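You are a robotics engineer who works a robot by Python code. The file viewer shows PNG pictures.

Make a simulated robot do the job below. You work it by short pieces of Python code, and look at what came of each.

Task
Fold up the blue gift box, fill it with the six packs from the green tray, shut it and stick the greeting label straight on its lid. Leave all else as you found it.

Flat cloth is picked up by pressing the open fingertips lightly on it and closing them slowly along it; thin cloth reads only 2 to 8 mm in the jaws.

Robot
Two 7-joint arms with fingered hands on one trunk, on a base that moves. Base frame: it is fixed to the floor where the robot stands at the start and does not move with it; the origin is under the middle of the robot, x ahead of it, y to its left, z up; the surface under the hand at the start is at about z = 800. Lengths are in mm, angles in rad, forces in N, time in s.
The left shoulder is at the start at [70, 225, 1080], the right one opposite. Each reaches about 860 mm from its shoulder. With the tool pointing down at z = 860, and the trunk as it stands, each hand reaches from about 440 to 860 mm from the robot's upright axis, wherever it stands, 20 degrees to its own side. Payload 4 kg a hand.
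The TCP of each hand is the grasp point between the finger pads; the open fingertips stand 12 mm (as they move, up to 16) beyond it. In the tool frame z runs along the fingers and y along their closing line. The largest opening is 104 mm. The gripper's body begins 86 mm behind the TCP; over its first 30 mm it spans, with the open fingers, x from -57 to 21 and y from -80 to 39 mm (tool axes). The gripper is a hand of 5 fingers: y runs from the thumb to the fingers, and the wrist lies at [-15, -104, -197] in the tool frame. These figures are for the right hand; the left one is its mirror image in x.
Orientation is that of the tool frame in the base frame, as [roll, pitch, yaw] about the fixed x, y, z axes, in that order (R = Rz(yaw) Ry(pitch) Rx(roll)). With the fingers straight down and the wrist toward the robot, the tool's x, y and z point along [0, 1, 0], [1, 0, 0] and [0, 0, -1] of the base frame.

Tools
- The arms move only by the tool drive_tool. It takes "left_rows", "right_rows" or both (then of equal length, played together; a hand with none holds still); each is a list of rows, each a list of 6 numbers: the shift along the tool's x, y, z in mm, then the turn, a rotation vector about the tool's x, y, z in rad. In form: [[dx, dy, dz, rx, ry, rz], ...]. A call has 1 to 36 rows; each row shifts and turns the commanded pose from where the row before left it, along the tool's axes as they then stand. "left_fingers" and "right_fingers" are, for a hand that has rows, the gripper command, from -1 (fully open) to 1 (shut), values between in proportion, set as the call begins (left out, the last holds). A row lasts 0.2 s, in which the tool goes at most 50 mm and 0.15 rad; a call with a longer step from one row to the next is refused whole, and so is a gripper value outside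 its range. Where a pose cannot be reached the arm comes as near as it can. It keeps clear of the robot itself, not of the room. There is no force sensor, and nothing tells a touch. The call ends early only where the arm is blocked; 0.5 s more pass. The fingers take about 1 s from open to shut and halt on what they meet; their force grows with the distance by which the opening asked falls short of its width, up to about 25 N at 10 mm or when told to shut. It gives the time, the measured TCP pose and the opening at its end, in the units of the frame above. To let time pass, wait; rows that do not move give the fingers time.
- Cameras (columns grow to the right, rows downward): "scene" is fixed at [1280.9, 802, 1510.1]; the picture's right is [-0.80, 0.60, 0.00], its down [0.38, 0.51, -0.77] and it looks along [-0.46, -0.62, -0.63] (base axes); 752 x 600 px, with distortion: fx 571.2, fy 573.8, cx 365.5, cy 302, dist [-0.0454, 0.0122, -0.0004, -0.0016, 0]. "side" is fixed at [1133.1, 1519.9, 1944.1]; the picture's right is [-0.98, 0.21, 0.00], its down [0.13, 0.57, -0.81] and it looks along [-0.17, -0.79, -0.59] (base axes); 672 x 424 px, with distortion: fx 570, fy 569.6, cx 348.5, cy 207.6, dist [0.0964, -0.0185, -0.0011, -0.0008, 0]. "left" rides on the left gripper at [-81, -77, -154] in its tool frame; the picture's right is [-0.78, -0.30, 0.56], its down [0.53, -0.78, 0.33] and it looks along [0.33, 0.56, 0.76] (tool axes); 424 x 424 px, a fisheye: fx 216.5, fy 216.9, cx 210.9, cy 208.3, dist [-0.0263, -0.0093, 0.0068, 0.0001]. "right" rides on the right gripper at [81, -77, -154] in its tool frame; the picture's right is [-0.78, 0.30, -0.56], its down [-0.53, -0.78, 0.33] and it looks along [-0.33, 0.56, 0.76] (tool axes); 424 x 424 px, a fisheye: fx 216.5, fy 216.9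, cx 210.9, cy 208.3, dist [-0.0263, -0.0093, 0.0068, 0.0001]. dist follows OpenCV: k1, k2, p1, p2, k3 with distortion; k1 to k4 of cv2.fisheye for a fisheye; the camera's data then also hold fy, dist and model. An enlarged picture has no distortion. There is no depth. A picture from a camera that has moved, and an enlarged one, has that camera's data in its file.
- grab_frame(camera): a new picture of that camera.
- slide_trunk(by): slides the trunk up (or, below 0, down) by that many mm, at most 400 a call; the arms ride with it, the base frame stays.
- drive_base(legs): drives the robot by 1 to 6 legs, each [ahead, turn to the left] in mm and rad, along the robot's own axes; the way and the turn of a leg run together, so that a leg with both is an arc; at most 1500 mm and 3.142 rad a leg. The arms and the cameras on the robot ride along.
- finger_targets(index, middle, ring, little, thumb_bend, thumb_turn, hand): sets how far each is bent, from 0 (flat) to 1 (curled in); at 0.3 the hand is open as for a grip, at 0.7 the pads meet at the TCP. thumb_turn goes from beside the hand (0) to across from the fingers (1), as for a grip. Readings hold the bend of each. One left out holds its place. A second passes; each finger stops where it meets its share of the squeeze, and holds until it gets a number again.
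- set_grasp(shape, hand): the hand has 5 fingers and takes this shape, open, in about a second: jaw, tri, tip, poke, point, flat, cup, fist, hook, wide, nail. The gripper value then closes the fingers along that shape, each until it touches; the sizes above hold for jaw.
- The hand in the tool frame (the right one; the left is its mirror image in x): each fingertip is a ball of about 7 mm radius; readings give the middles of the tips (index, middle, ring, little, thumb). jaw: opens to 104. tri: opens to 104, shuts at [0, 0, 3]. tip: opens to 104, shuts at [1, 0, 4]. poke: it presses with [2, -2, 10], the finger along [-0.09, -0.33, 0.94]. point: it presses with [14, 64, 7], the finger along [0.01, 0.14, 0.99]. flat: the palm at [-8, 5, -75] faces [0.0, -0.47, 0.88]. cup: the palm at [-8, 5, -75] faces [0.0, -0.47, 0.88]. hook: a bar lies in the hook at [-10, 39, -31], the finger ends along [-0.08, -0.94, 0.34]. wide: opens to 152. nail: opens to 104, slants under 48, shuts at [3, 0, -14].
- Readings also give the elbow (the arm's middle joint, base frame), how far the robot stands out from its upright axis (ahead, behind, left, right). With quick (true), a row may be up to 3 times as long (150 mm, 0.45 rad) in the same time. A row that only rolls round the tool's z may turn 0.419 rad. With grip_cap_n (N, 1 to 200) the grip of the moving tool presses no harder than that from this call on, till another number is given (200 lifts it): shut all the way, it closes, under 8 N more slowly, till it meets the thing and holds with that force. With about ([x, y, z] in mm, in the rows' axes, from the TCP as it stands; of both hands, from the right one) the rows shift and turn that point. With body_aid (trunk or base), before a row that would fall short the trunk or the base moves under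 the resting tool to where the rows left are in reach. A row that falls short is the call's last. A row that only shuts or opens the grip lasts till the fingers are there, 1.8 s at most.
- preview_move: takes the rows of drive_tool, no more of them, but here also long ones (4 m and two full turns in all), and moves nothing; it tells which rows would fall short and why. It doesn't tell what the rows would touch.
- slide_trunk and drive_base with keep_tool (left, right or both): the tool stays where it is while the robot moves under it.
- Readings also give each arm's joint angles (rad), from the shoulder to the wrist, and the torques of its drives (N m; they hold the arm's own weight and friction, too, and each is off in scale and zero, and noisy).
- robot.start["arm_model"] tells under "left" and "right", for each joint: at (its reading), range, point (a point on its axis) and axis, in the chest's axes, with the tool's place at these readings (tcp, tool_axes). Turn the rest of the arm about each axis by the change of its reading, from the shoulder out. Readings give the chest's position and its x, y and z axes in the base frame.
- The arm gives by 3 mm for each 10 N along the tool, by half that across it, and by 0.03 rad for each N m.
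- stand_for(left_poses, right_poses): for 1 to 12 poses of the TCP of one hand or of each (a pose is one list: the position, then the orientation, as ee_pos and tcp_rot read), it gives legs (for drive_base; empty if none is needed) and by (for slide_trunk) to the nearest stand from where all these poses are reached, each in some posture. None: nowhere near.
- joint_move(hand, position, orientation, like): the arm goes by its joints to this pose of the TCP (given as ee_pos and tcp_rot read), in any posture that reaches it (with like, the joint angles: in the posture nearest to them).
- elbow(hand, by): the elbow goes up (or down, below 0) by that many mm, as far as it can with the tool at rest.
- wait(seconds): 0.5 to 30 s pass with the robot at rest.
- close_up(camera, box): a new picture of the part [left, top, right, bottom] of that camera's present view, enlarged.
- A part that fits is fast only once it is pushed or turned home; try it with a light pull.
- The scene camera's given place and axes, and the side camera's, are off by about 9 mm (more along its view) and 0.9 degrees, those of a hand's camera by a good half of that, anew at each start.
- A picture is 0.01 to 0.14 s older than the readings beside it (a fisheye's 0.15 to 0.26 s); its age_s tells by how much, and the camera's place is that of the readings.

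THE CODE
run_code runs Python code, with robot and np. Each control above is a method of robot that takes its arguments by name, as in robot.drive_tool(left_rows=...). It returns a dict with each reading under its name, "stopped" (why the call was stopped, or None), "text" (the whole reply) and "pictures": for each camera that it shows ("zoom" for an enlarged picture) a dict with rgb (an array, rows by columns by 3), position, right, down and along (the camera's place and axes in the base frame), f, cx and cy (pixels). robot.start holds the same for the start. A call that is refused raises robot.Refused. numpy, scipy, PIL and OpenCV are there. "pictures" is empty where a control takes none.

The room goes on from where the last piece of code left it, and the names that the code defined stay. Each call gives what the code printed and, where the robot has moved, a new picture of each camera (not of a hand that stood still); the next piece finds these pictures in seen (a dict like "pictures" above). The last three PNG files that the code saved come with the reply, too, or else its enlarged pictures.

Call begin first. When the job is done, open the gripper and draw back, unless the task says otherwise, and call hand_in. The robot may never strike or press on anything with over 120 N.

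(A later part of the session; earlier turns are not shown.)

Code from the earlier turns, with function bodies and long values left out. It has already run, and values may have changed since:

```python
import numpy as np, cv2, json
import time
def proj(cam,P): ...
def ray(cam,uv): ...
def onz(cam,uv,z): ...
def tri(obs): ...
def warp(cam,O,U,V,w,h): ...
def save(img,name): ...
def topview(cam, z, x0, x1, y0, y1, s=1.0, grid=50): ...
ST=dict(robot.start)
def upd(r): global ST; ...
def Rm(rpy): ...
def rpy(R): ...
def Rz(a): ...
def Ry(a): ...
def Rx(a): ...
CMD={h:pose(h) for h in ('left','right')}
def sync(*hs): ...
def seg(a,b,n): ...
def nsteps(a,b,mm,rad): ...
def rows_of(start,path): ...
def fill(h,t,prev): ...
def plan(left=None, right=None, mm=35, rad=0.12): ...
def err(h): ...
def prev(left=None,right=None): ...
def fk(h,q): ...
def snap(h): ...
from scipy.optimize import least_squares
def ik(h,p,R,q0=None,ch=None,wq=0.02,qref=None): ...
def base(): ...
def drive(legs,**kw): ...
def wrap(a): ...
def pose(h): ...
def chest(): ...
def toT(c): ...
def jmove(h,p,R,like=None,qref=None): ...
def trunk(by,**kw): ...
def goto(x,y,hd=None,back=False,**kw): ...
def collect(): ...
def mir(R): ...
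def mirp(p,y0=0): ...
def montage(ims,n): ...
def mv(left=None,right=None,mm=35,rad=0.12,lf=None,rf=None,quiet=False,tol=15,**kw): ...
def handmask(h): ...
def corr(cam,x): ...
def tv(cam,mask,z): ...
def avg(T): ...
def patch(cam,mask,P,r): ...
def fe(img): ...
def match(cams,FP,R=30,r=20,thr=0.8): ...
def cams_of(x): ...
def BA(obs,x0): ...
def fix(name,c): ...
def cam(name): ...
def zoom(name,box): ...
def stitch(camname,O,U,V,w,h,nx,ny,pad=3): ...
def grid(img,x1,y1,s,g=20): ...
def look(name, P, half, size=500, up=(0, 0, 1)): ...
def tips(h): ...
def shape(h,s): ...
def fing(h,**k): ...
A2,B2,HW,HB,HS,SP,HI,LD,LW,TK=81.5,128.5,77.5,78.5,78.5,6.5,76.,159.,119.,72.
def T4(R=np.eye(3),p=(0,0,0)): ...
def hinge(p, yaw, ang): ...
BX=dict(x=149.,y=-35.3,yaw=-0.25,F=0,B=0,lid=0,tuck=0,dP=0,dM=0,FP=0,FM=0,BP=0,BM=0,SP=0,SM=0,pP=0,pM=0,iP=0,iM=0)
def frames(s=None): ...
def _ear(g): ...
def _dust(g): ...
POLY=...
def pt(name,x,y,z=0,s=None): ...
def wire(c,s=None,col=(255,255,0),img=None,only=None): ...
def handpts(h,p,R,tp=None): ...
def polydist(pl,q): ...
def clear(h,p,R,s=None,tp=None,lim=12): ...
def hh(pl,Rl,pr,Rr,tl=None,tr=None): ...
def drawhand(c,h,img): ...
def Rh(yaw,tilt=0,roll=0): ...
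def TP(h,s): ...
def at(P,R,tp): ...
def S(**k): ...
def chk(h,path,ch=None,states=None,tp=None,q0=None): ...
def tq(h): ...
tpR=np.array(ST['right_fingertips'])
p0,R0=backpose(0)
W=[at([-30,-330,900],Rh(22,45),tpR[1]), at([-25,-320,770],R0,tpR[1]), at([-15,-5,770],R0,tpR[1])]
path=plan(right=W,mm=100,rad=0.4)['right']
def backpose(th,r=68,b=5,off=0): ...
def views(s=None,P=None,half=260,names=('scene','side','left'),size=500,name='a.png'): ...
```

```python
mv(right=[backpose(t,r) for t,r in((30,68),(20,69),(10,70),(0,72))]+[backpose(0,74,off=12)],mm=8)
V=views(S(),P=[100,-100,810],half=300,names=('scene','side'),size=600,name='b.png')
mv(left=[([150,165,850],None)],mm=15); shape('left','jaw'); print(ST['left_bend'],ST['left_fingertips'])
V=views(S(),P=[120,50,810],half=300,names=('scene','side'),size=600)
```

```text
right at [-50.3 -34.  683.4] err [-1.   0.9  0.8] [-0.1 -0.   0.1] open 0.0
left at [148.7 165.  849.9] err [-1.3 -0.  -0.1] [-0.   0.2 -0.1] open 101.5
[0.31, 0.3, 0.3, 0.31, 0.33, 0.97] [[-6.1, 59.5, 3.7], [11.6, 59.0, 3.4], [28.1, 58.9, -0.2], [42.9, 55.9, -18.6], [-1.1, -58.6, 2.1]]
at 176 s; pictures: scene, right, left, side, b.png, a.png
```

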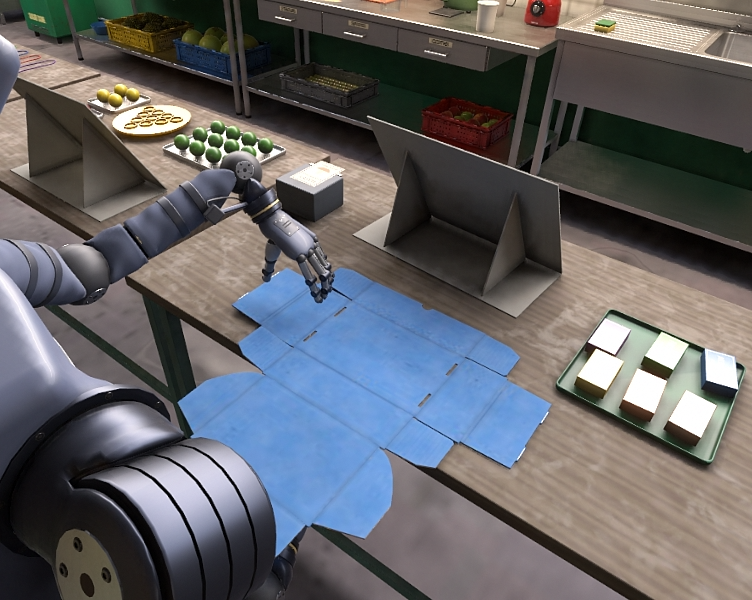

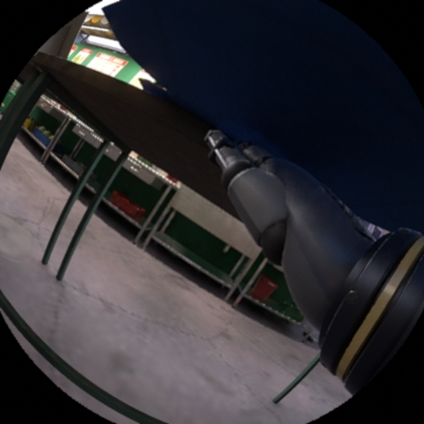

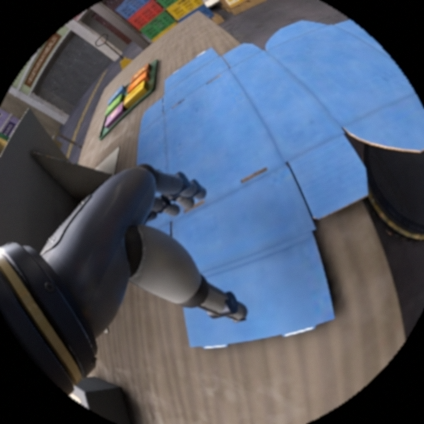

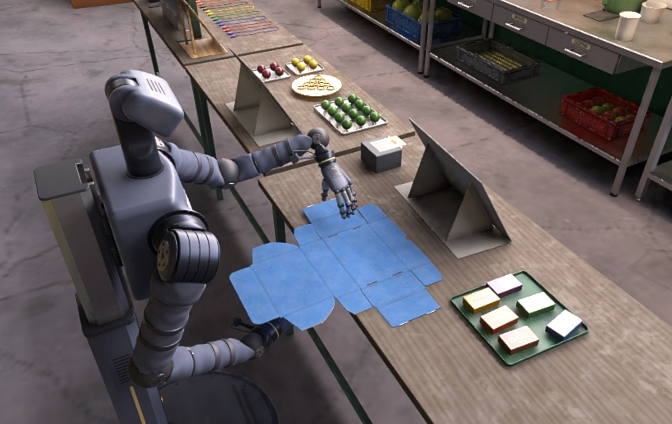

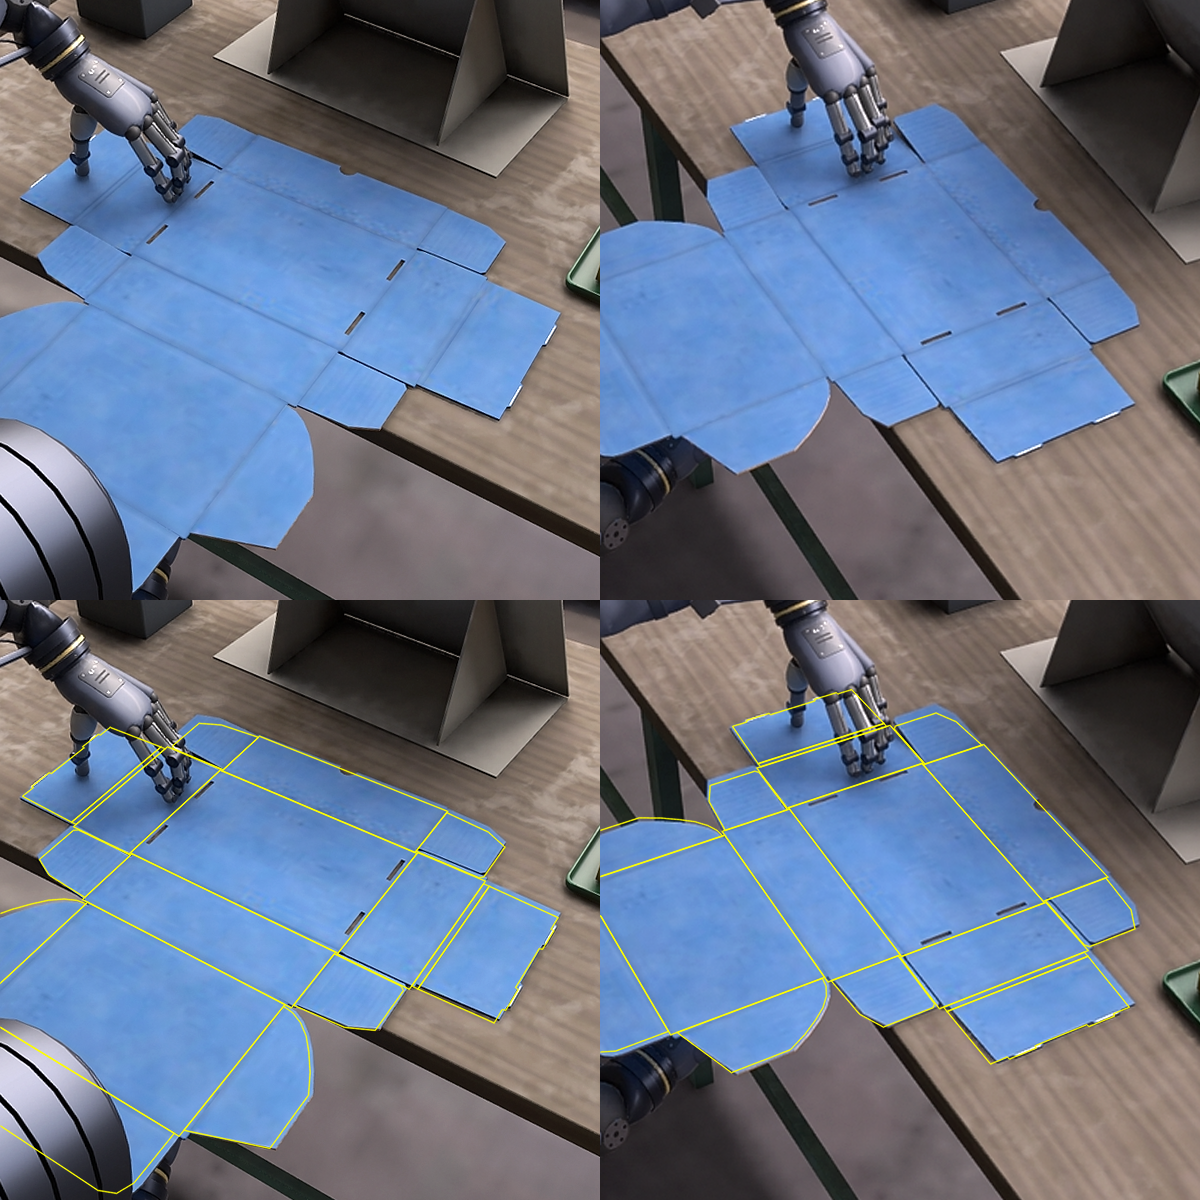

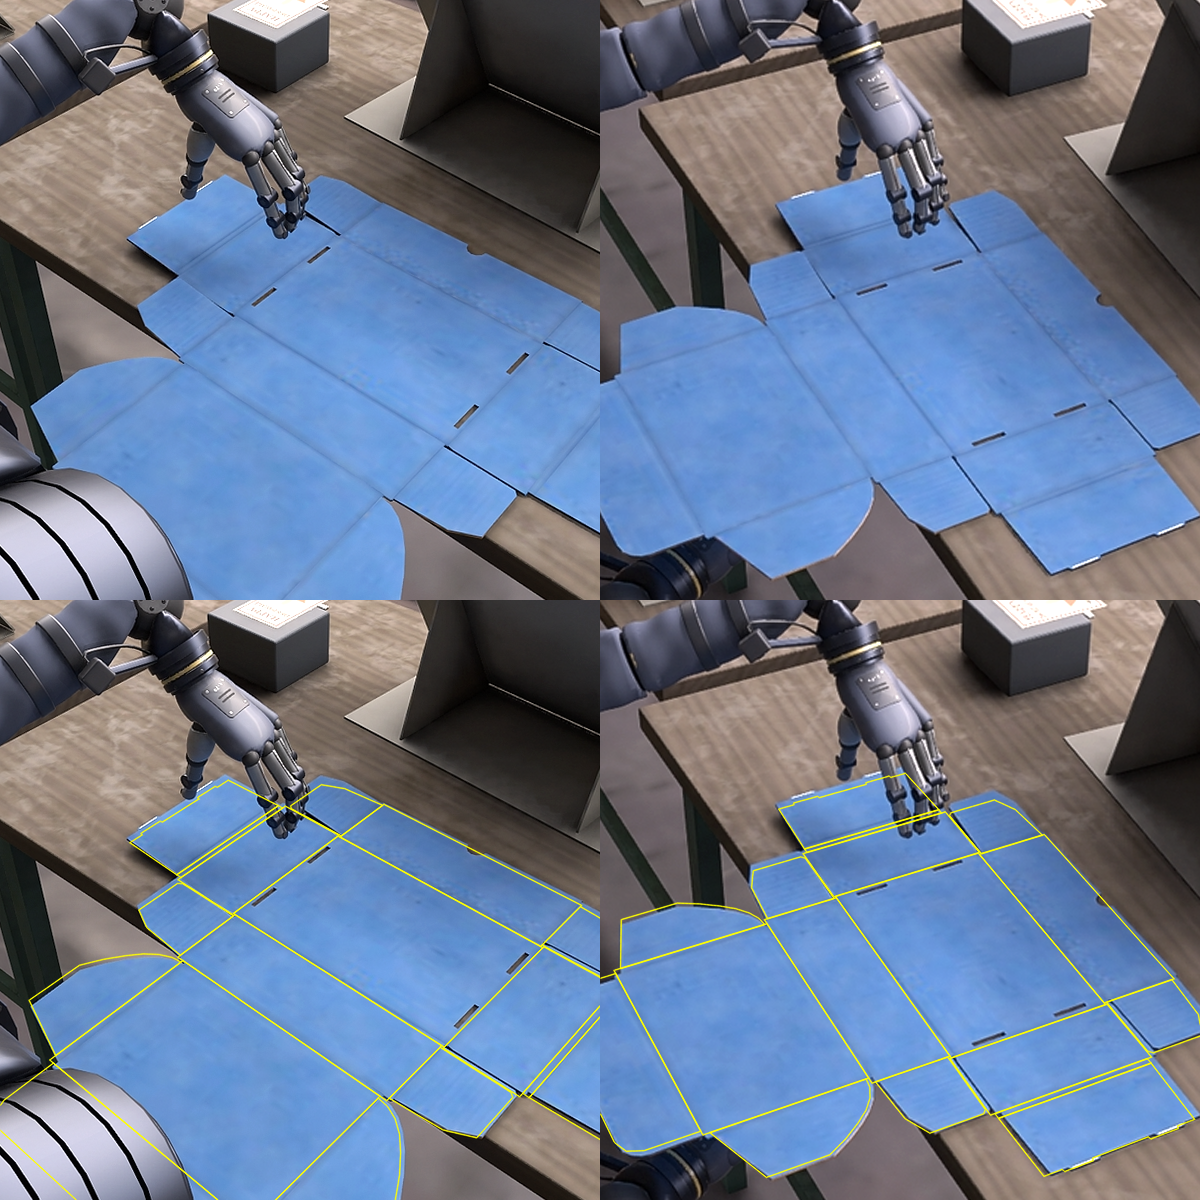

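```python
def press(h,xy,R,zsurf=803.3,depth=5,idx=(0,1),above=25,mm=30):
    tp=np.array(ST[h+'_fingertips']); c=tp[list(idx)].mean(0); low=(tp@R.T)[list(idx),2].min()-(R@c)[2]
    P=np.array([xy[0],xy[1],zsurf+7-low])
    mv(**{h:[at(P+[0,0,above],R,c)]},mm=mm,quiet=True); mv(**{h:[at(P-[0,0,depth],R,c)]},mm=8); print(tips(h))
press('left',(135,-20),Rh(-80,-1.5))
mv(right=[backpose(0,72,off=5)],mm=20,quiet=True)
mv(right=[backpose(t,r) for t,r in((0,72),(10,70),(20,69),(30,68),(45,68))],mm=8)
print(ST['right_joint torques'],tips('right'),tips('left'))
V=views(S(B=45),P=[20,-35,880],names=('scene','side'))
```

```text
left at [121.   37.8 814.8] err [-1.1  0.1  4.2] [-1.  -0.5 -0.1] open 100.5
[[125.2 -21.8 810.6]
 [140.9 -17.2 810.6]
 [158.7 -15.4 814.7]
 [172.7 -10.  833.2]
 [109.9  95.4 813.1]]
right at [-31.7 -34.1 745.9] err [ 0.   1.8 -0.4] [-0.1  0.   0.1] open 0.0
[3.58, -2.77, -2.85, 11.41, 0.23, -2.61, 0.22] [[ -4.1 -10.1 838.8]
 [ 13.5 -26.3 842.7]
 [ 13.9 -50.3 840.9]
 [  2.9 -79.  822.7]
 [-53.3   0.5 819.4]] [[128.4 -23.4 813.4]
 [146.3 -22.1 812.8]
 [161.9 -16.7 817.6]
 [175.8 -11.1 836.2]
 [113.1  95.  815.4]]
at 184 s; pictures: scene, right, left, side, a.png
```

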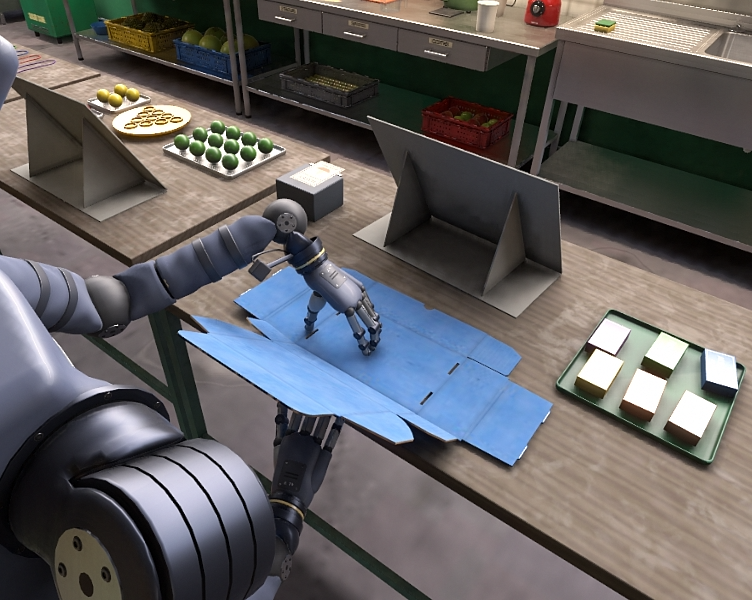

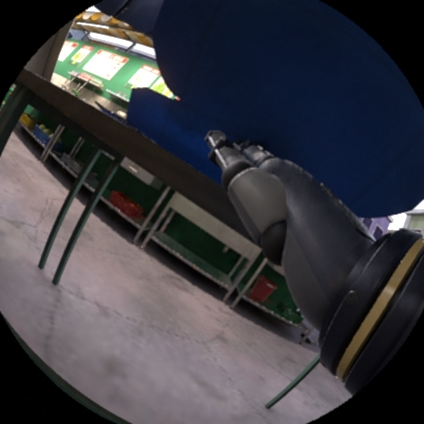

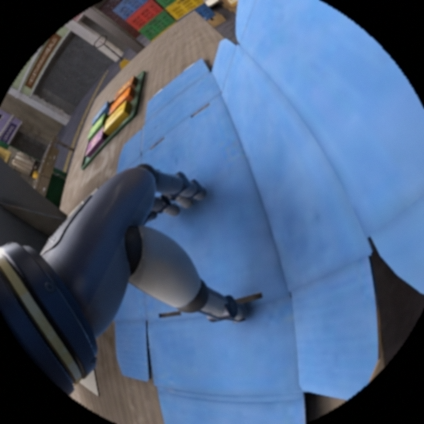

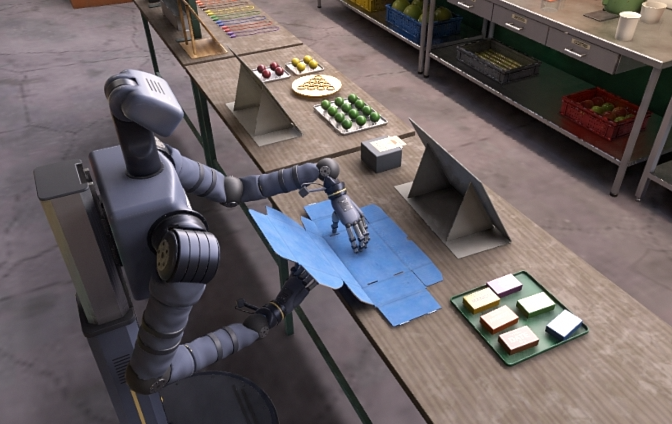

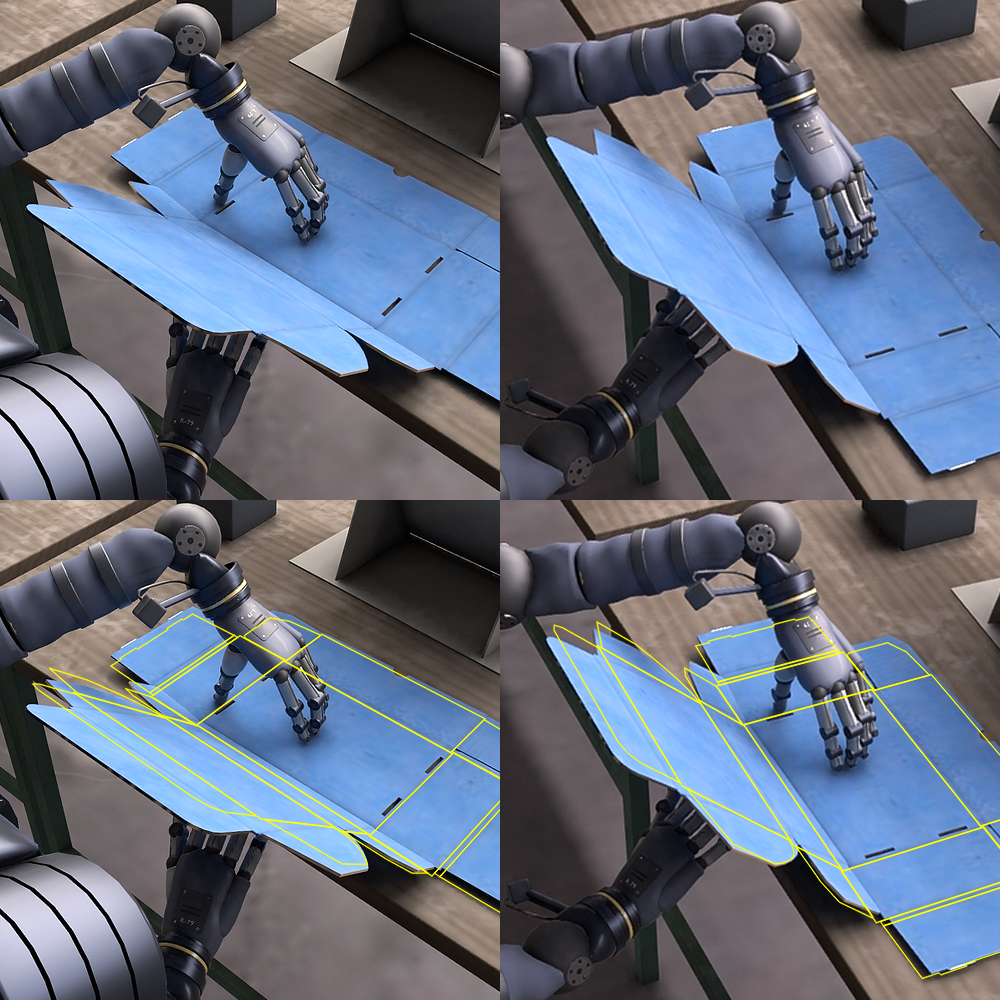

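```python
def blue(img):
    h=cv2.cvtColor(cv2.GaussianBlur(img,(0,0),1),cv2.COLOR_RGB2HSV)
    return (h[...,0]>100)&(h[...,0]<118)&(h[...,1]>95)&(h[...,2]>14)
ES=[]
for k,pl in POLY.items():
    if k=='base': continue
    pl=np.array(pl,float)
    for i in range(len(pl)):
        a,b=pl[i],pl[(i+1)%len(pl)]; L=np.linalg.norm(b-a)
        if L<6: continue
        if a[0]==0 and b[0]==0 and k not in('F','B','SP','SM','pP','pM','lid'): continue
        for t in (np.arange(int(L/7)+1)+0.5)/(int(L/7)+1): ES.append((k,a+(b-a)*t,(b-a)/L))
EK=np.array([e[0] for e in ES]); EP=np.array([[*e[1],0,1] for e in ES]); ED=np.array([[*e[2],0,0] for e in ES])
def epts(s):
    T=frames(s); P=np.zeros((len(ES),3)); D=P.copy()
    for k in POLY:
        m=EK==k; P[m]=(EP[m]@T[k].T)[:,:3]; D[m]=(ED[m]@T[k].T)[:,:3]
    return P,D
def visible(c,P,s):
    T=frames(s); o=c['position']; vis=np.ones(len(P),bool); L=np.linalg.norm(P-o,axis=1)
    for k,pl in POLY.items():
        Q=(P-T[k][:3,3])@T[k][:3,:3]; O=(o-T[k][:3,3])@T[k][:3,:3]
        t=O[2]/(O[2]-Q[:,2]+1e-9); X=O[:2]+t[:,None]*(Q[:,:2]-O[:2])
        vis&=~((t>0)&((1-t)*L>4)&(polydist(pl,X)==0))
    d=(P-o)/L[:,None]
    for h in('left','right'):
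        H,r,lab=handpts(h,*pose(h)); k=np.linalg.norm(H-o,axis=1)>r+5; H,r=H[k],r[k]
        c_,C_=chest(); pts=c_+fk(h,ST[h+'_joint angles'])[2]@C_.T
        H=np.vstack([H,np.linspace(pts[1],pts[3],8),np.linspace(pts[3],pts[5],8)]); r=np.r_[r,[70]*8,[50]*8]
        t=d@(H-o).T; dist=np.sqrt(np.maximum(((H-o)**2).sum(1)-t**2,0))
        vis&=~((t>0)&(t<L[:,None])&(dist<r+3)).any(1)
    return vis
def fit(vs,s,free,rng=(25,15,9,5,4),verbose=True,prior=None):
    s=dict(s); s.setdefault('z',802.); vs=list(vs.values()) if isinstance(vs,dict) else vs; pre=[]
    for c in vs:
        f=np.log(cv2.GaussianBlur(c['rgb'].astype(np.float32),(0,0),1.0)+12); pre.append((f,blue(c['rgb']).astype(np.float32)))
    x0=np.array([s[k] for k in free],float)
    for R_ in rng:
        P,D=epts(s); M=[]
        for c,(f,bm) in zip(vs,pre):
            H,W=bm.shape; uv=proj(c,P); tn=proj(c,P+D)-uv; sc_=np.linalg.norm(tn,axis=1); tn/=sc_[:,None]+1e-9; n=np.c_[-tn[:,1],tn[:,0]]
            ok=visible(c,P,s)&(uv[:,0]>3)&(uv[:,0]<W-4)&(uv[:,1]>3)&(uv[:,1]<H-4)&((P-c['position'])@c['along']>20)
            idx=np.where(ok)[0]
            if len(idx)==0: M.append(None); continue
            o=np.arange(-R_-3,R_+4); G=(uv[idx,None]+n[idx,None]*o[None,:,None]).astype(np.float32)
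            pr=sum(cv2.remap(f,G[...,0]+np.float32(k)*tn[idx,0,None].astype(np.float32),G[...,1]+np.float32(k)*tn[idx,1,None].astype(np.float32),cv2.INTER_LINEAR,borderMode=cv2.BORDER_REPLICATE) for k in(-3,0,3))/3
            b=cv2.remap(bm,G[...,0],G[...,1],cv2.INTER_LINEAR)
            g=np.linalg.norm(pr[:,4:-2]-pr[:,2:-4],axis=-1); bl=np.maximum(b[:,6:],b[:,:-6])>0.5
            oo=o[3:-3]; sco=np.minimum(g,0.6)**0.7*bl*np.exp(-0.5*(oo/(R_*0.9))**2)+0.02*g*bl; j=sco.argmax(1); gm=g[np.arange(len(j)),j]*bl[np.arange(len(j)),j]
            k=(gm>0.10)&(np.abs(oo[j])<R_); M.append((idx[k],(uv[idx]+n[idx]*oo[j][:,None])[k],n[idx][k],np.minimum(gm[k]/0.4,1)))
        def res(x):
            s2=dict(s); s2.update(zip(free,x)); P,_=epts(s2)
            return np.concatenate([((proj(c,P[m[0]])-m[1])*m[2]).sum(1)*m[3] for c,m in zip(vs,M) if m is not None]+[(x-x0)*(prior or 0.03)])
        o=least_squares(res,[s[k] for k in free],loss='cauchy',f_scale=max(1.2,R_/4),max_nfev=12); s.update(zip(free,map(float,o.x)))
    if verbose: print({k:round(s[k],1) for k in free},'n',len(o.fun),'med',np.median(np.abs(o.fun)).round(2))
    return s
def show(vs,s,name='a.png',raw=True):
    vs=list(vs.values()) if isinstance(vs,dict) else vs; rows=[np.hstack([v['rgb'] for v in vs])] if raw else []
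    P,D=epts(s); ims=[]
    for c in vs:
        im=np.ascontiguousarray(c['rgb'].copy()); ok=visible(c,P,s)&((P-c['position'])@c['along']>20)
        for a,b in zip(proj(c,P[ok]-2*D[ok]),proj(c,P[ok]+2*D[ok])):
            if np.abs(a).max()<3000: cv2.line(im,tuple(np.round(a*8).astype(int).tolist()),tuple(np.round(b*8).astype(int).tolist()),(255,255,0),1,cv2.LINE_AA,3)
        ims.append(im)
    save(np.vstack(rows+[np.hstack(ims)]),name)
def getv(P=None,half=260,names=('scene','side'),size=500):
    P=[BX['x']-20,BX['y'],860] if P is None else P
    return {n:(look(n,P,half,size) if n in('scene','side','left','right') else cam({'L':'left','R':'right'}[n])) for n in names}
t0=time.time(); s=fit(V,S(B=42),['x','y','yaw','B','lid']); print(time.time()-t0)
mv(right=[backpose(t,r) for t,r in((30,68),(20,69),(10,70),(5,72))],mm=8)
V=getv([20,-35,850]); s2=fit(V,dict(s,B=25),['x','y','yaw','B','lid'],rng=(60,40,25,15,9,5)); show(V,s2,raw=False)
```

```text
{'x': 157.0, 'y': -32.5, 'yaw': 0.2, 'B': 42.3, 'lid': -2.9} n 726 med 0.53
0.8669381141662598
right at [-45.9 -33.8 700.9] err [1.8 1.1 0. ] [-0.3  0.1  0.1] open 0.0
{'x': 154.1, 'y': -35.3, 'yaw': 0.0, 'B': 16.8, 'lid': -0.5} n 811 med 0.47
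at 190 s; pictures: scene, right, side, a.png
```

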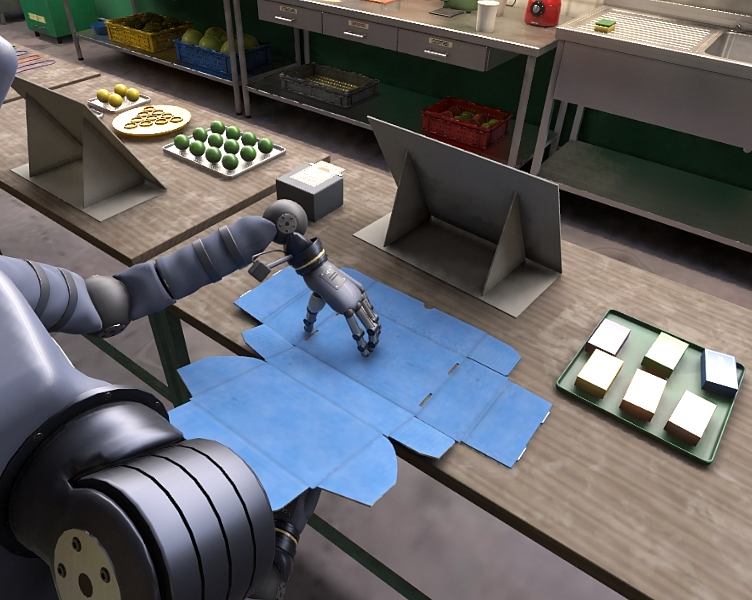

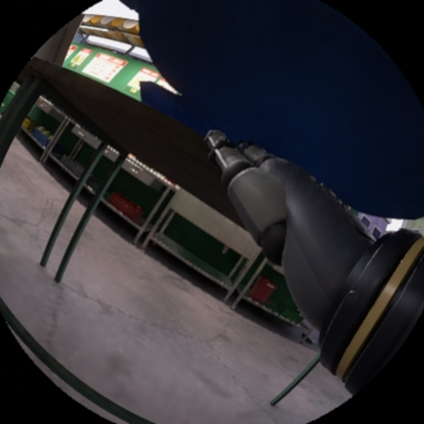

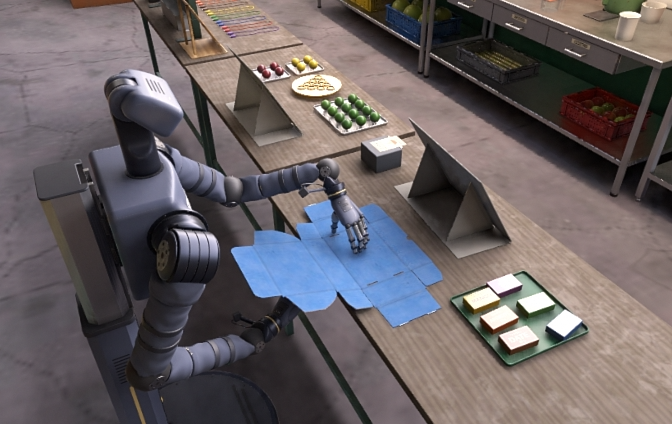

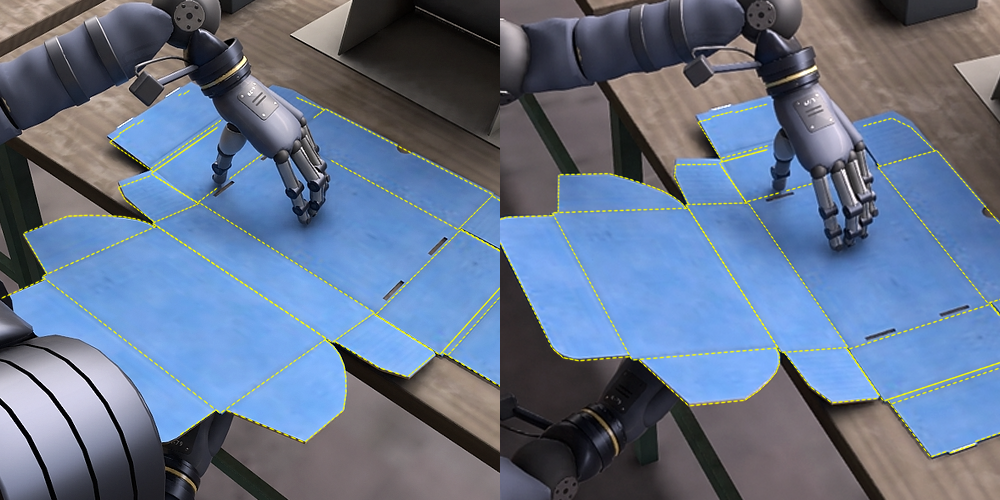

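```python
BX.update(x=154.1,y=-35.3,yaw=0,B=17,SP=4)
for t in (55,65,70,75): print(t,clear('left',*pose('left'),S(B=t,x=157),lim=25))
for P,R in (([190,150,813],Rh(-80)),([190,165,813],Rh(-90)),([190,130,813],Rh(-95)),([190,150,813],Rh(-90,0,10)),([190,150,813],Rh(-90,0,-10))):
    print(P,ik('left',P,R)[1:3],[{k:v for k,v in clear('left',P,R,S(B=t,x=157),lim=20).items() if k in('B','BP','lid','dP','tuck')} for t in (110,120,130)])
```

```text
55 {'base': 'f0:1', 'SP': 'th:3', 'table': 'f0:4'}
65 {'base': 'f0:1', 'lid': 'cam:8', 'dP': 'cam:0', 'SP': 'th:3', 'table': 'f0:4'}
70 {'base': 'f0:1', 'lid': 'cam:-2', 'dP': 'cam:-16', 'SP': 'th:3', 'table': 'f0:4'}
75 {'base': 'f0:1', 'lid': 'cam:-3', 'dP': 'cam:-19', 'SP': 'th:3', 'table': 'f0:4'}
[190, 150, 813] (np.float64(0.000527451431440985), np.float64(9.491565673245535e-05)) [{}, {'dP': 'palm:18'}, {'dP': 'palm:-6'}]
[190, 165, 813] (np.float64(0.0007584905604863328), np.float64(0.00012599874436980816)) [{}, {}, {'dP': 'palm:0'}]
[190, 130, 813] (np.float64(0.0008698380693516635), np.float64(0.00014061196089659166)) [{}, {'dP': 'wrist:16'}, {'lid': 'f0:11', 'dP': 'palm:-11'}]
[190, 150, 813] (np.float64(0.00047092773680526155), np.float64(9.124058413743009e-05)) [{}, {'dP': 'palm:6'}, {'dP': 'palm:-16'}]
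[190, 150, 813] (np.float64(0.004815483044782675), np.float64(0.0006934516518340303)) [{}, {}, {'dP': 'palm:8'}]
at 190 s; pictures: none, as the robot has not moved
```

```python
BX['x']=156
mv(right=[backpose(t) for t in (17,30,45,58)],mm=10,quiet=True); mv(right=[backpose(t) for t in (45,35,25)],mm=10,quiet=True)
p,R=CMD['left']; mv(left=[(p+[0,0,35],R)],mm=12,quiet=True); shape('left','jaw')
press('left',(192,103),Rh(-88,-1.5,6))
V=getv([40,-35,860]); s=fit(V,S(B=33),['x','y','yaw','B','lid'],rng=(40,25,15,9,5)); BX.update(s)
print([clear('left',*pose('left'),S(B=t),lim=15).get('dP') for t in (110,120,130)])
mv(right=[backpose(t) for t in (35,45,55,65,75)],mm=10)
V=getv([80,-35,900]); s=fit(V,S(B=73),['x','y','yaw','B','lid'],rng=(40,25,15,9,5)); show(V,s,raw=False); print(tips('left'),ST['right_joint torques'])
```

```text
left at [186.5 162.4 814.4] err [-0.8  0.4  3.2] [-0.7 -0.2 -0. ] open 94.6
[[182.9 102.8 809.3]
 [199.5 103.8 811.6]
 [216.4 104.4 816.8]
 [229.1 107.6 836.8]
 [184.4 221.5 814.1]]
{'x': 159.8, 'y': -36.0, 'yaw': -0.4, 'B': 25.4, 'lid': -1.1} n 901 med 0.52
[None, 'palm:9', 'palm:-11']
right at [ -5.2 -40.5 777.8] err [1.1 1.4 2. ] [ 0.5 -0.5 -0.2] open 0.0
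{'x': 193.9, 'y': -28.9, 'yaw': 11.7, 'B': 57.6, 'lid': -5.9} n 585 med 1.26
[[185.  102.4 812.9]
 [202.9 102.3 814.1]
 [218.8 104.1 819.1]
 [231.3 107.5 839. ]
 [186.  220.8 815.2]] [3.05, -1.94, -1.29, 9.03, -0.05, -1.39, 0.06]
at 208 s; pictures: scene, right, left, side, a.png
```

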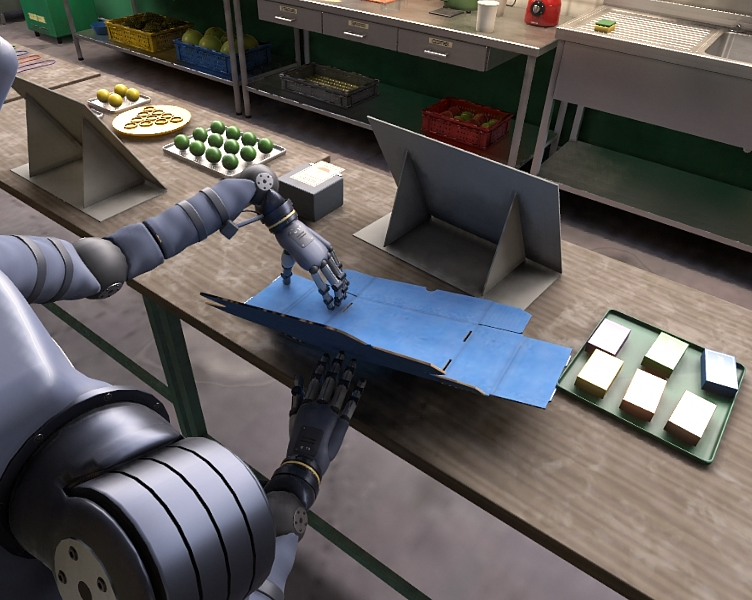

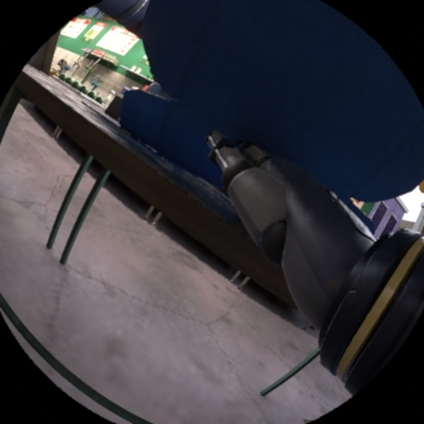

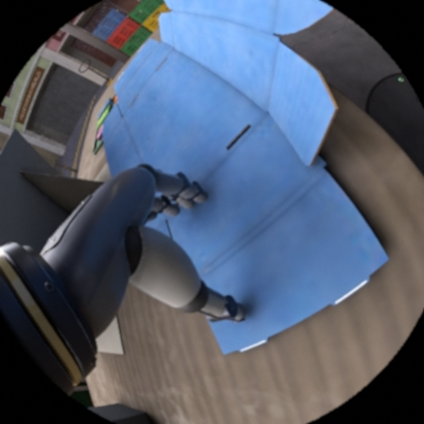

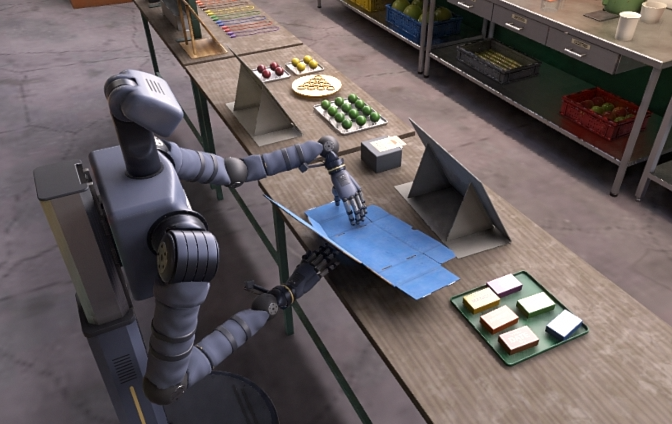

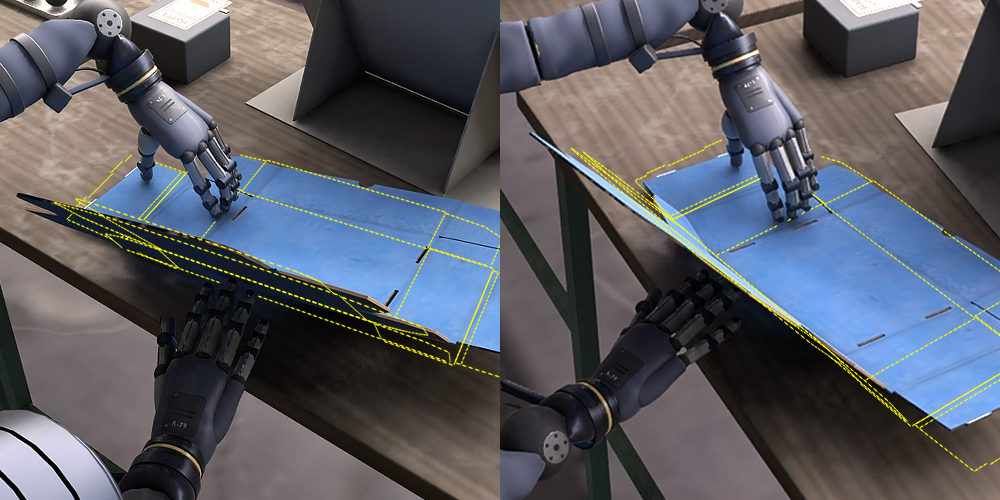

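```python
mv(right=[backpose(t) for t in (65,55,45,35,25)]+[backpose(20,off=10)],mm=10,quiet=True)
p,R=CMD['left']; mv(left=[(p+[0,0,45],R)],mm=12,quiet=True); shape('left','jaw')
V=getv([120,-35,840],half=330,size=600); s=fit(V,S(x=185,y=-30,yaw=10,B=30,SP=10),['x','y','yaw','B','lid','SP'],rng=(40,25,15,9,5)); show(V,s,raw=False)
```

```text
{'x': 189.5, 'y': -31.0, 'yaw': 9.9, 'B': 45.8, 'lid': -27.4, 'SP': 5.7} n 499 med 1.02
at 217 s; pictures: scene, right, left, side, a.png
```

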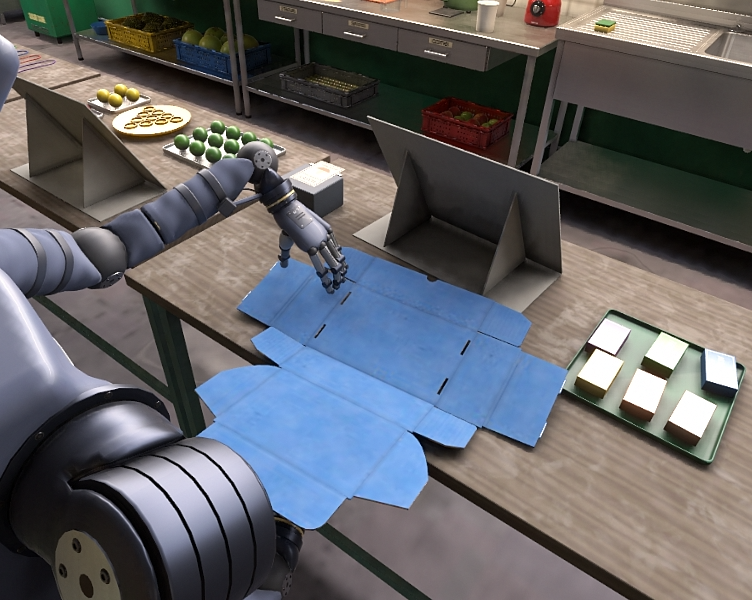

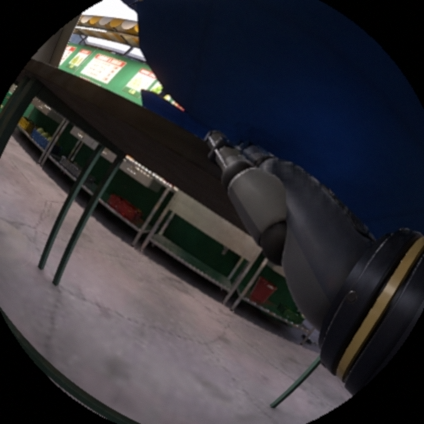

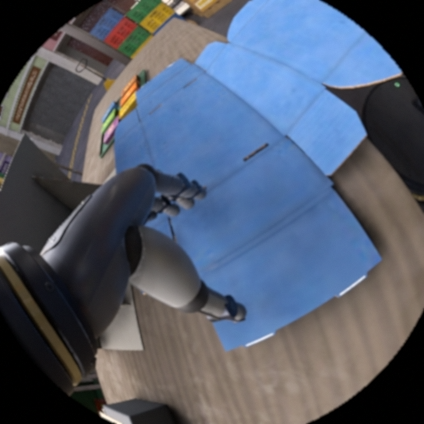

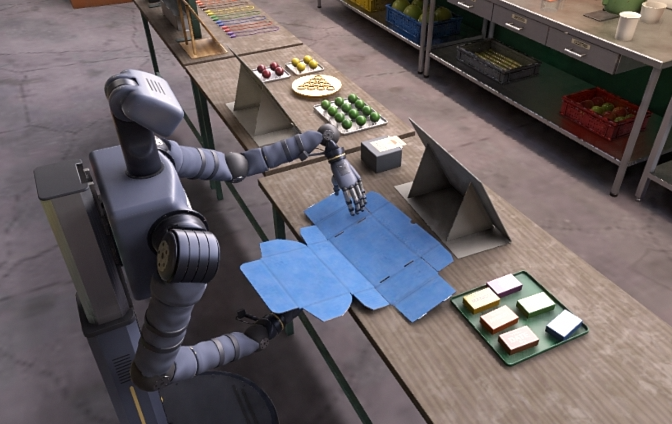

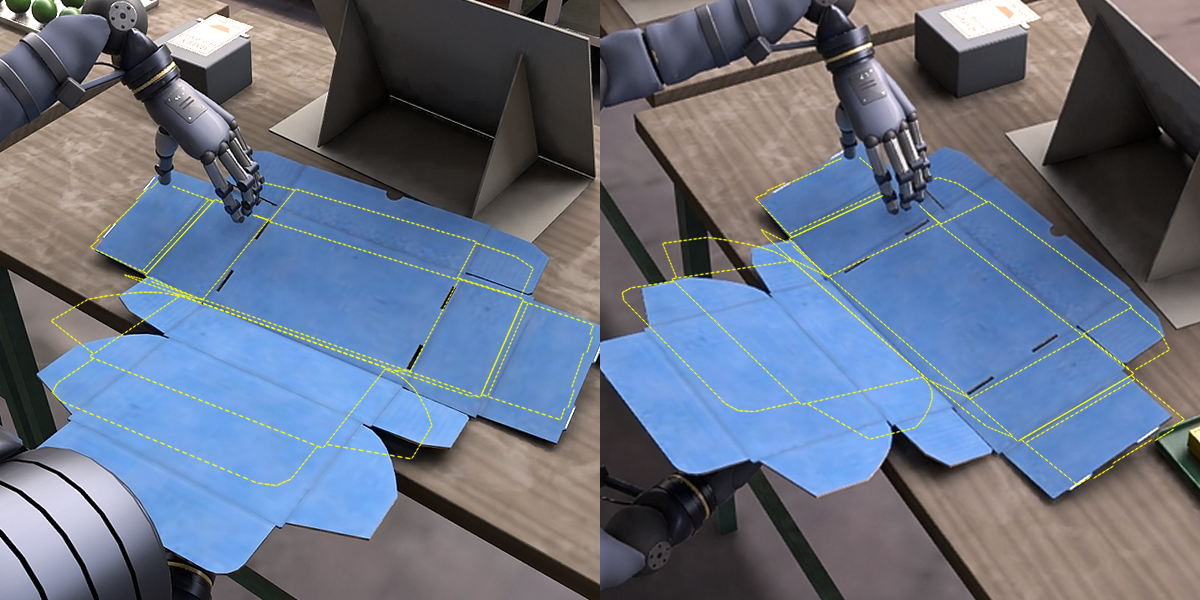

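```python
_frames=frames
def frames(s=None):
    s=s or BX; T=_frames(s)
    if s.get('pitch',0) or s.get('roll',0):
        b=T['base']; pv=s.get('pv',-A2)
        G=b@T4(p=[pv,0,0])@T4(Ry(-s.get('pitch',0))@Rx(s.get('roll',0)))@T4(p=[-pv,0,0])@np.linalg.inv(b)
        T={k:G@v for k,v in T.items()}
    return T
BX.update(pitch=0,roll=0)
s=fit(V,S(x=185,y=-30,yaw=10,B=25,SP=8,pitch=15,lid=-1),['x','y','yaw','B','lid','SP','pitch','SM','BP','FP'],rng=(30,20,12,8,5))
R=Rh(-80,-1.5,4); tp=np.array(ST['left_fingertips'])
mv(left=[at([185,-40,870],R,tp[:2].mean(0))]); 
mv(left=[at([185,-40,830],R,tp[:2].mean(0))],mm=8,quiet=True)
press('left',(185,-40),R,depth=3,above=10,mm=8)
V=getv([120,-35,840],half=330,size=600); s=fit(V,dict(s,pitch=0),['x','y','yaw','B','lid','SP'],rng=(20,12,8,5)); BX.update(s)
def carry(h,x,y,yaw,mm=12,rad=0.06,n=None):
    # move the pressing hand so that the box goes to (x,y,yaw)
    p,R=CMD[h]; c0=np.array([BX['x'],BX['y'],0]); c1=np.array([x,y,0.]); d=yaw-BX['yaw']; n=n or max(1,int(abs(d)/8))
    W=[(c0+(c1-c0)*t+Rz(d*t)@(p-c0),Rz(d*t)@R) for t in np.arange(1,n+1)/n]
    mv(**{h:W},mm=mm,rad=rad); BX.update(x=x,y=y,yaw=yaw)
p,R=CMD['right']; mv(right=[(p+[-10,0,-10],R)],quiet=True)
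carry('left',150,-45,0)
V=getv([100,-35,840],half=330,size=600); s=fit(V,BX,['x','y','yaw','B','lid','SP'],rng=(20,12,8,5)); BX.update(s); show(V,s,raw=False)
```

```text
{'x': 176.8, 'y': -42.3, 'yaw': 5.7, 'B': 25.5, 'lid': -1.5, 'SP': 2.2, 'pitch': 13.3, 'SM': 1.2, 'BP': 7.1, 'FP': 9.4} n 1059 med 0.12
left at [170.8  16.3 875.3] err [-1.  -1.5  0. ] [0.3 0.2 0. ] open 95.3
left at [169.7  17.7 815.6] err [-2.1 -0.1  2.9] [-0.4 -0.3 -0.1] open 94.6
[[174.3 -41.6 810.7]
 [191.3 -38.8 812.2]
 [207.5 -35.5 816.8]
 [220.2 -30.6 836.2]
 [159.5  75.9 815.6]]
{'x': 178.4, 'y': -40.0, 'yaw': 5.9, 'B': 22.4, 'lid': -0.4, 'SP': 3.0} n 1008 med 0.5
left at [150.3  12.3 813.6] err [ 0.9 -1.   0.9] [-0.6 -0.1  0.1] open 94.8
{'x': 176.4, 'y': -38.4, 'yaw': 4.9, 'B': 21.4, 'lid': -0.6, 'SP': 2.1} n 669 med 0.49
at 229 s; pictures: scene, right, left, side, a.png
```

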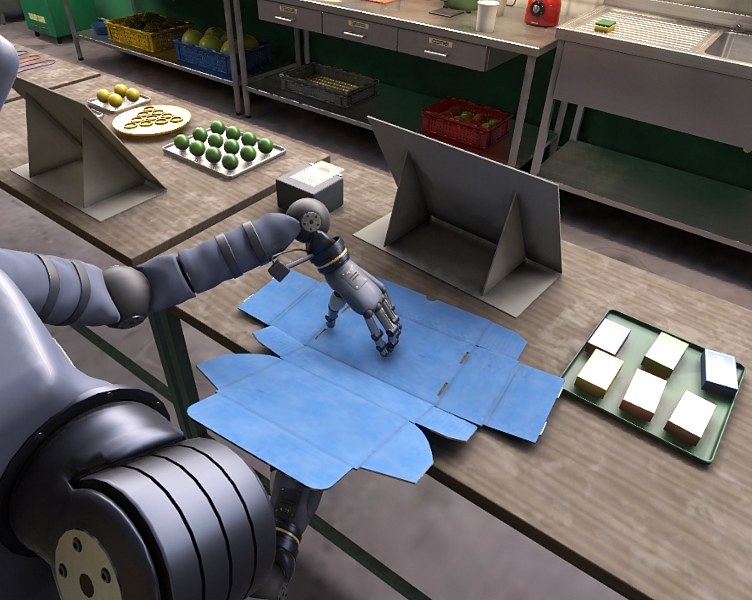

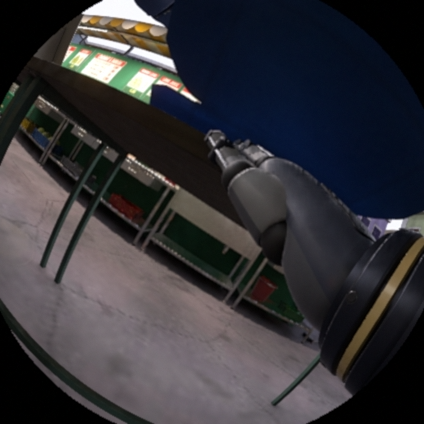

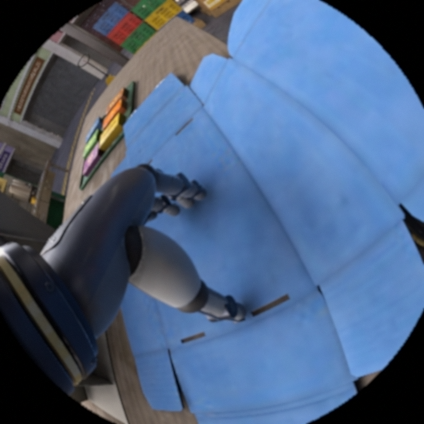

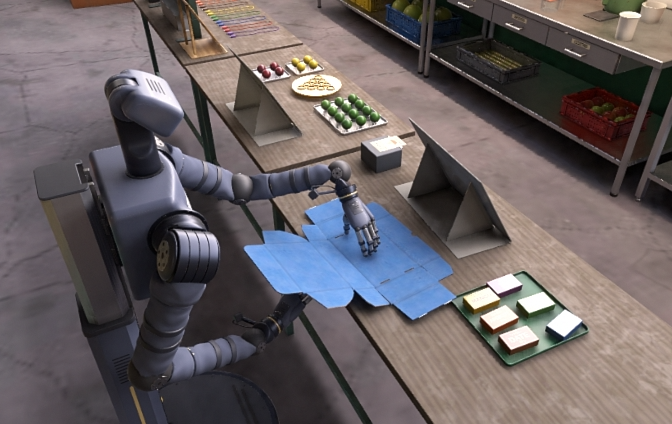

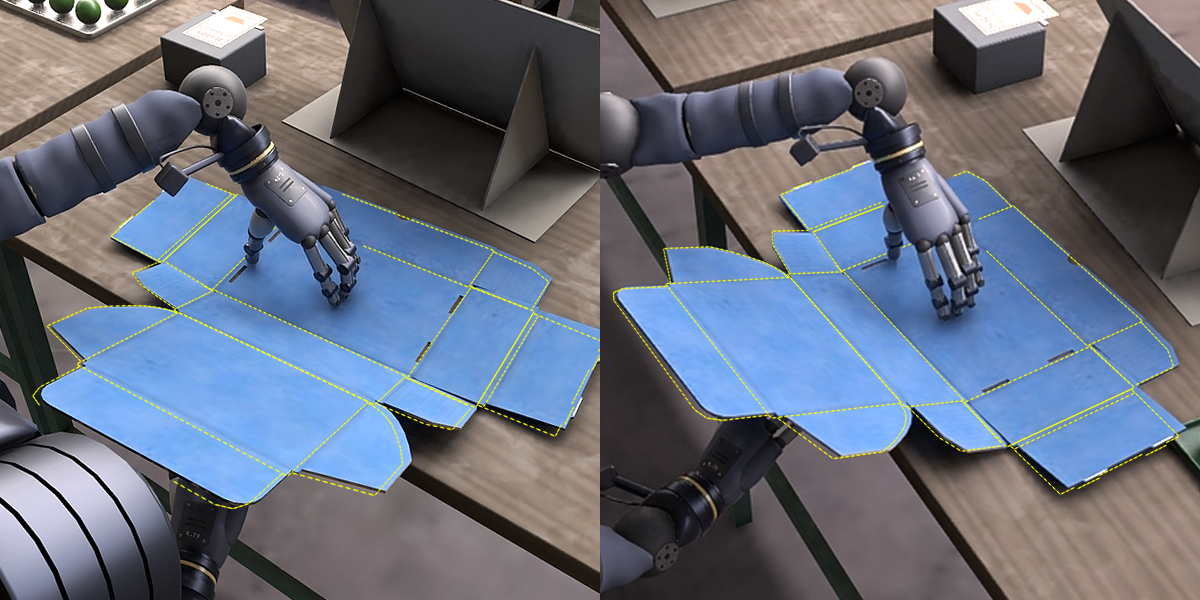

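```python
ALLF=['x','y','yaw','B','lid','SP','SM','pitch','BP','FP','BM','FM','F']
p,R=CMD['left']; mv(left=[(p+[15,15,40],Rh(-80,5))],mm=12,quiet=True); shape('left','flat'); print(ST['left_fingertips'])
tp=np.array(ST['left_fingertips']); R=Rh(-80,5)
print((tp@R.T)[:,2])
press('left',(185,-45),R,depth=8,idx=(0,1,2),above=35,mm=20); print(ST['left_joint torques'])
V=getv([100,-35,840],half=330,size=600); s=fit(V,BX,ALLF,rng=(20,12,8,5)); BX.update(s)
carry('left',BX['x']-25,BX['y'],BX['yaw'],mm=5); print(tips('left'))
V=getv([100,-35,840],half=330,size=600); s=fit(V,S(x=BX['x']+12),ALLF,rng=(30,20,12,8,5)); BX.update(s); show(V,s,raw=False)
```

```text
[[-12.0, 93.3, -21.8], [10.9, 103.8, -17.9], [32.4, 92.6, -16.6], [53.4, 72.6, -31.1], [-45.9, 52.7, -44.6]]
[29.8 26.9 24.6 37.3 49. ]
left at [156.7  46.5 778.8] err [-1.6  0.2  1.1] [-0.2 -0.  -0. ] open 0.1
[[162.4 -47.5 809.7]
 [186.4 -54.4 809.5]
 [206.  -40.6 811.4]
 [223.8 -15.5 822.3]
 [124.9 -11.7 831.2]]
[15.62, 1.37, 3.96, 7.53, 0.61, 0.19, -0.02]
{'x': 176.6, 'y': -42.8, 'yaw': 5.6, 'B': 25.1, 'lid': -1.8, 'SP': 3.5, 'SM': 4.6, 'pitch': 1.1, 'BP': 7.6, 'FP': 7.6, 'BM': 0.6, 'FM': -0.5, 'F': 0.6} n 992 med 0.11
left at [132.1  46.5 779.3] err [-1.2  0.2  1.6] [-0.3 -0.1  0.1] open 96.0
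[[137.  -46.4 812.4]
 [161.1 -53.8 808.5]
 [181.5 -40.4 812.2]
 [199.3 -15.1 822.9]
 [101.3 -11.6 831. ]]
{'x': 176.6, 'y': -42.8, 'yaw': 5.6, 'B': 25.0, 'lid': -1.7, 'SP': 3.5, 'SM': 4.7, 'pitch': 1.1, 'BP': 7.5, 'FP': 7.8, 'BM': 0.7, 'FM': 0.2, 'F': 0.6} n 1015 med 0.07
at 237 s; pictures: scene, left, side, a.png
```

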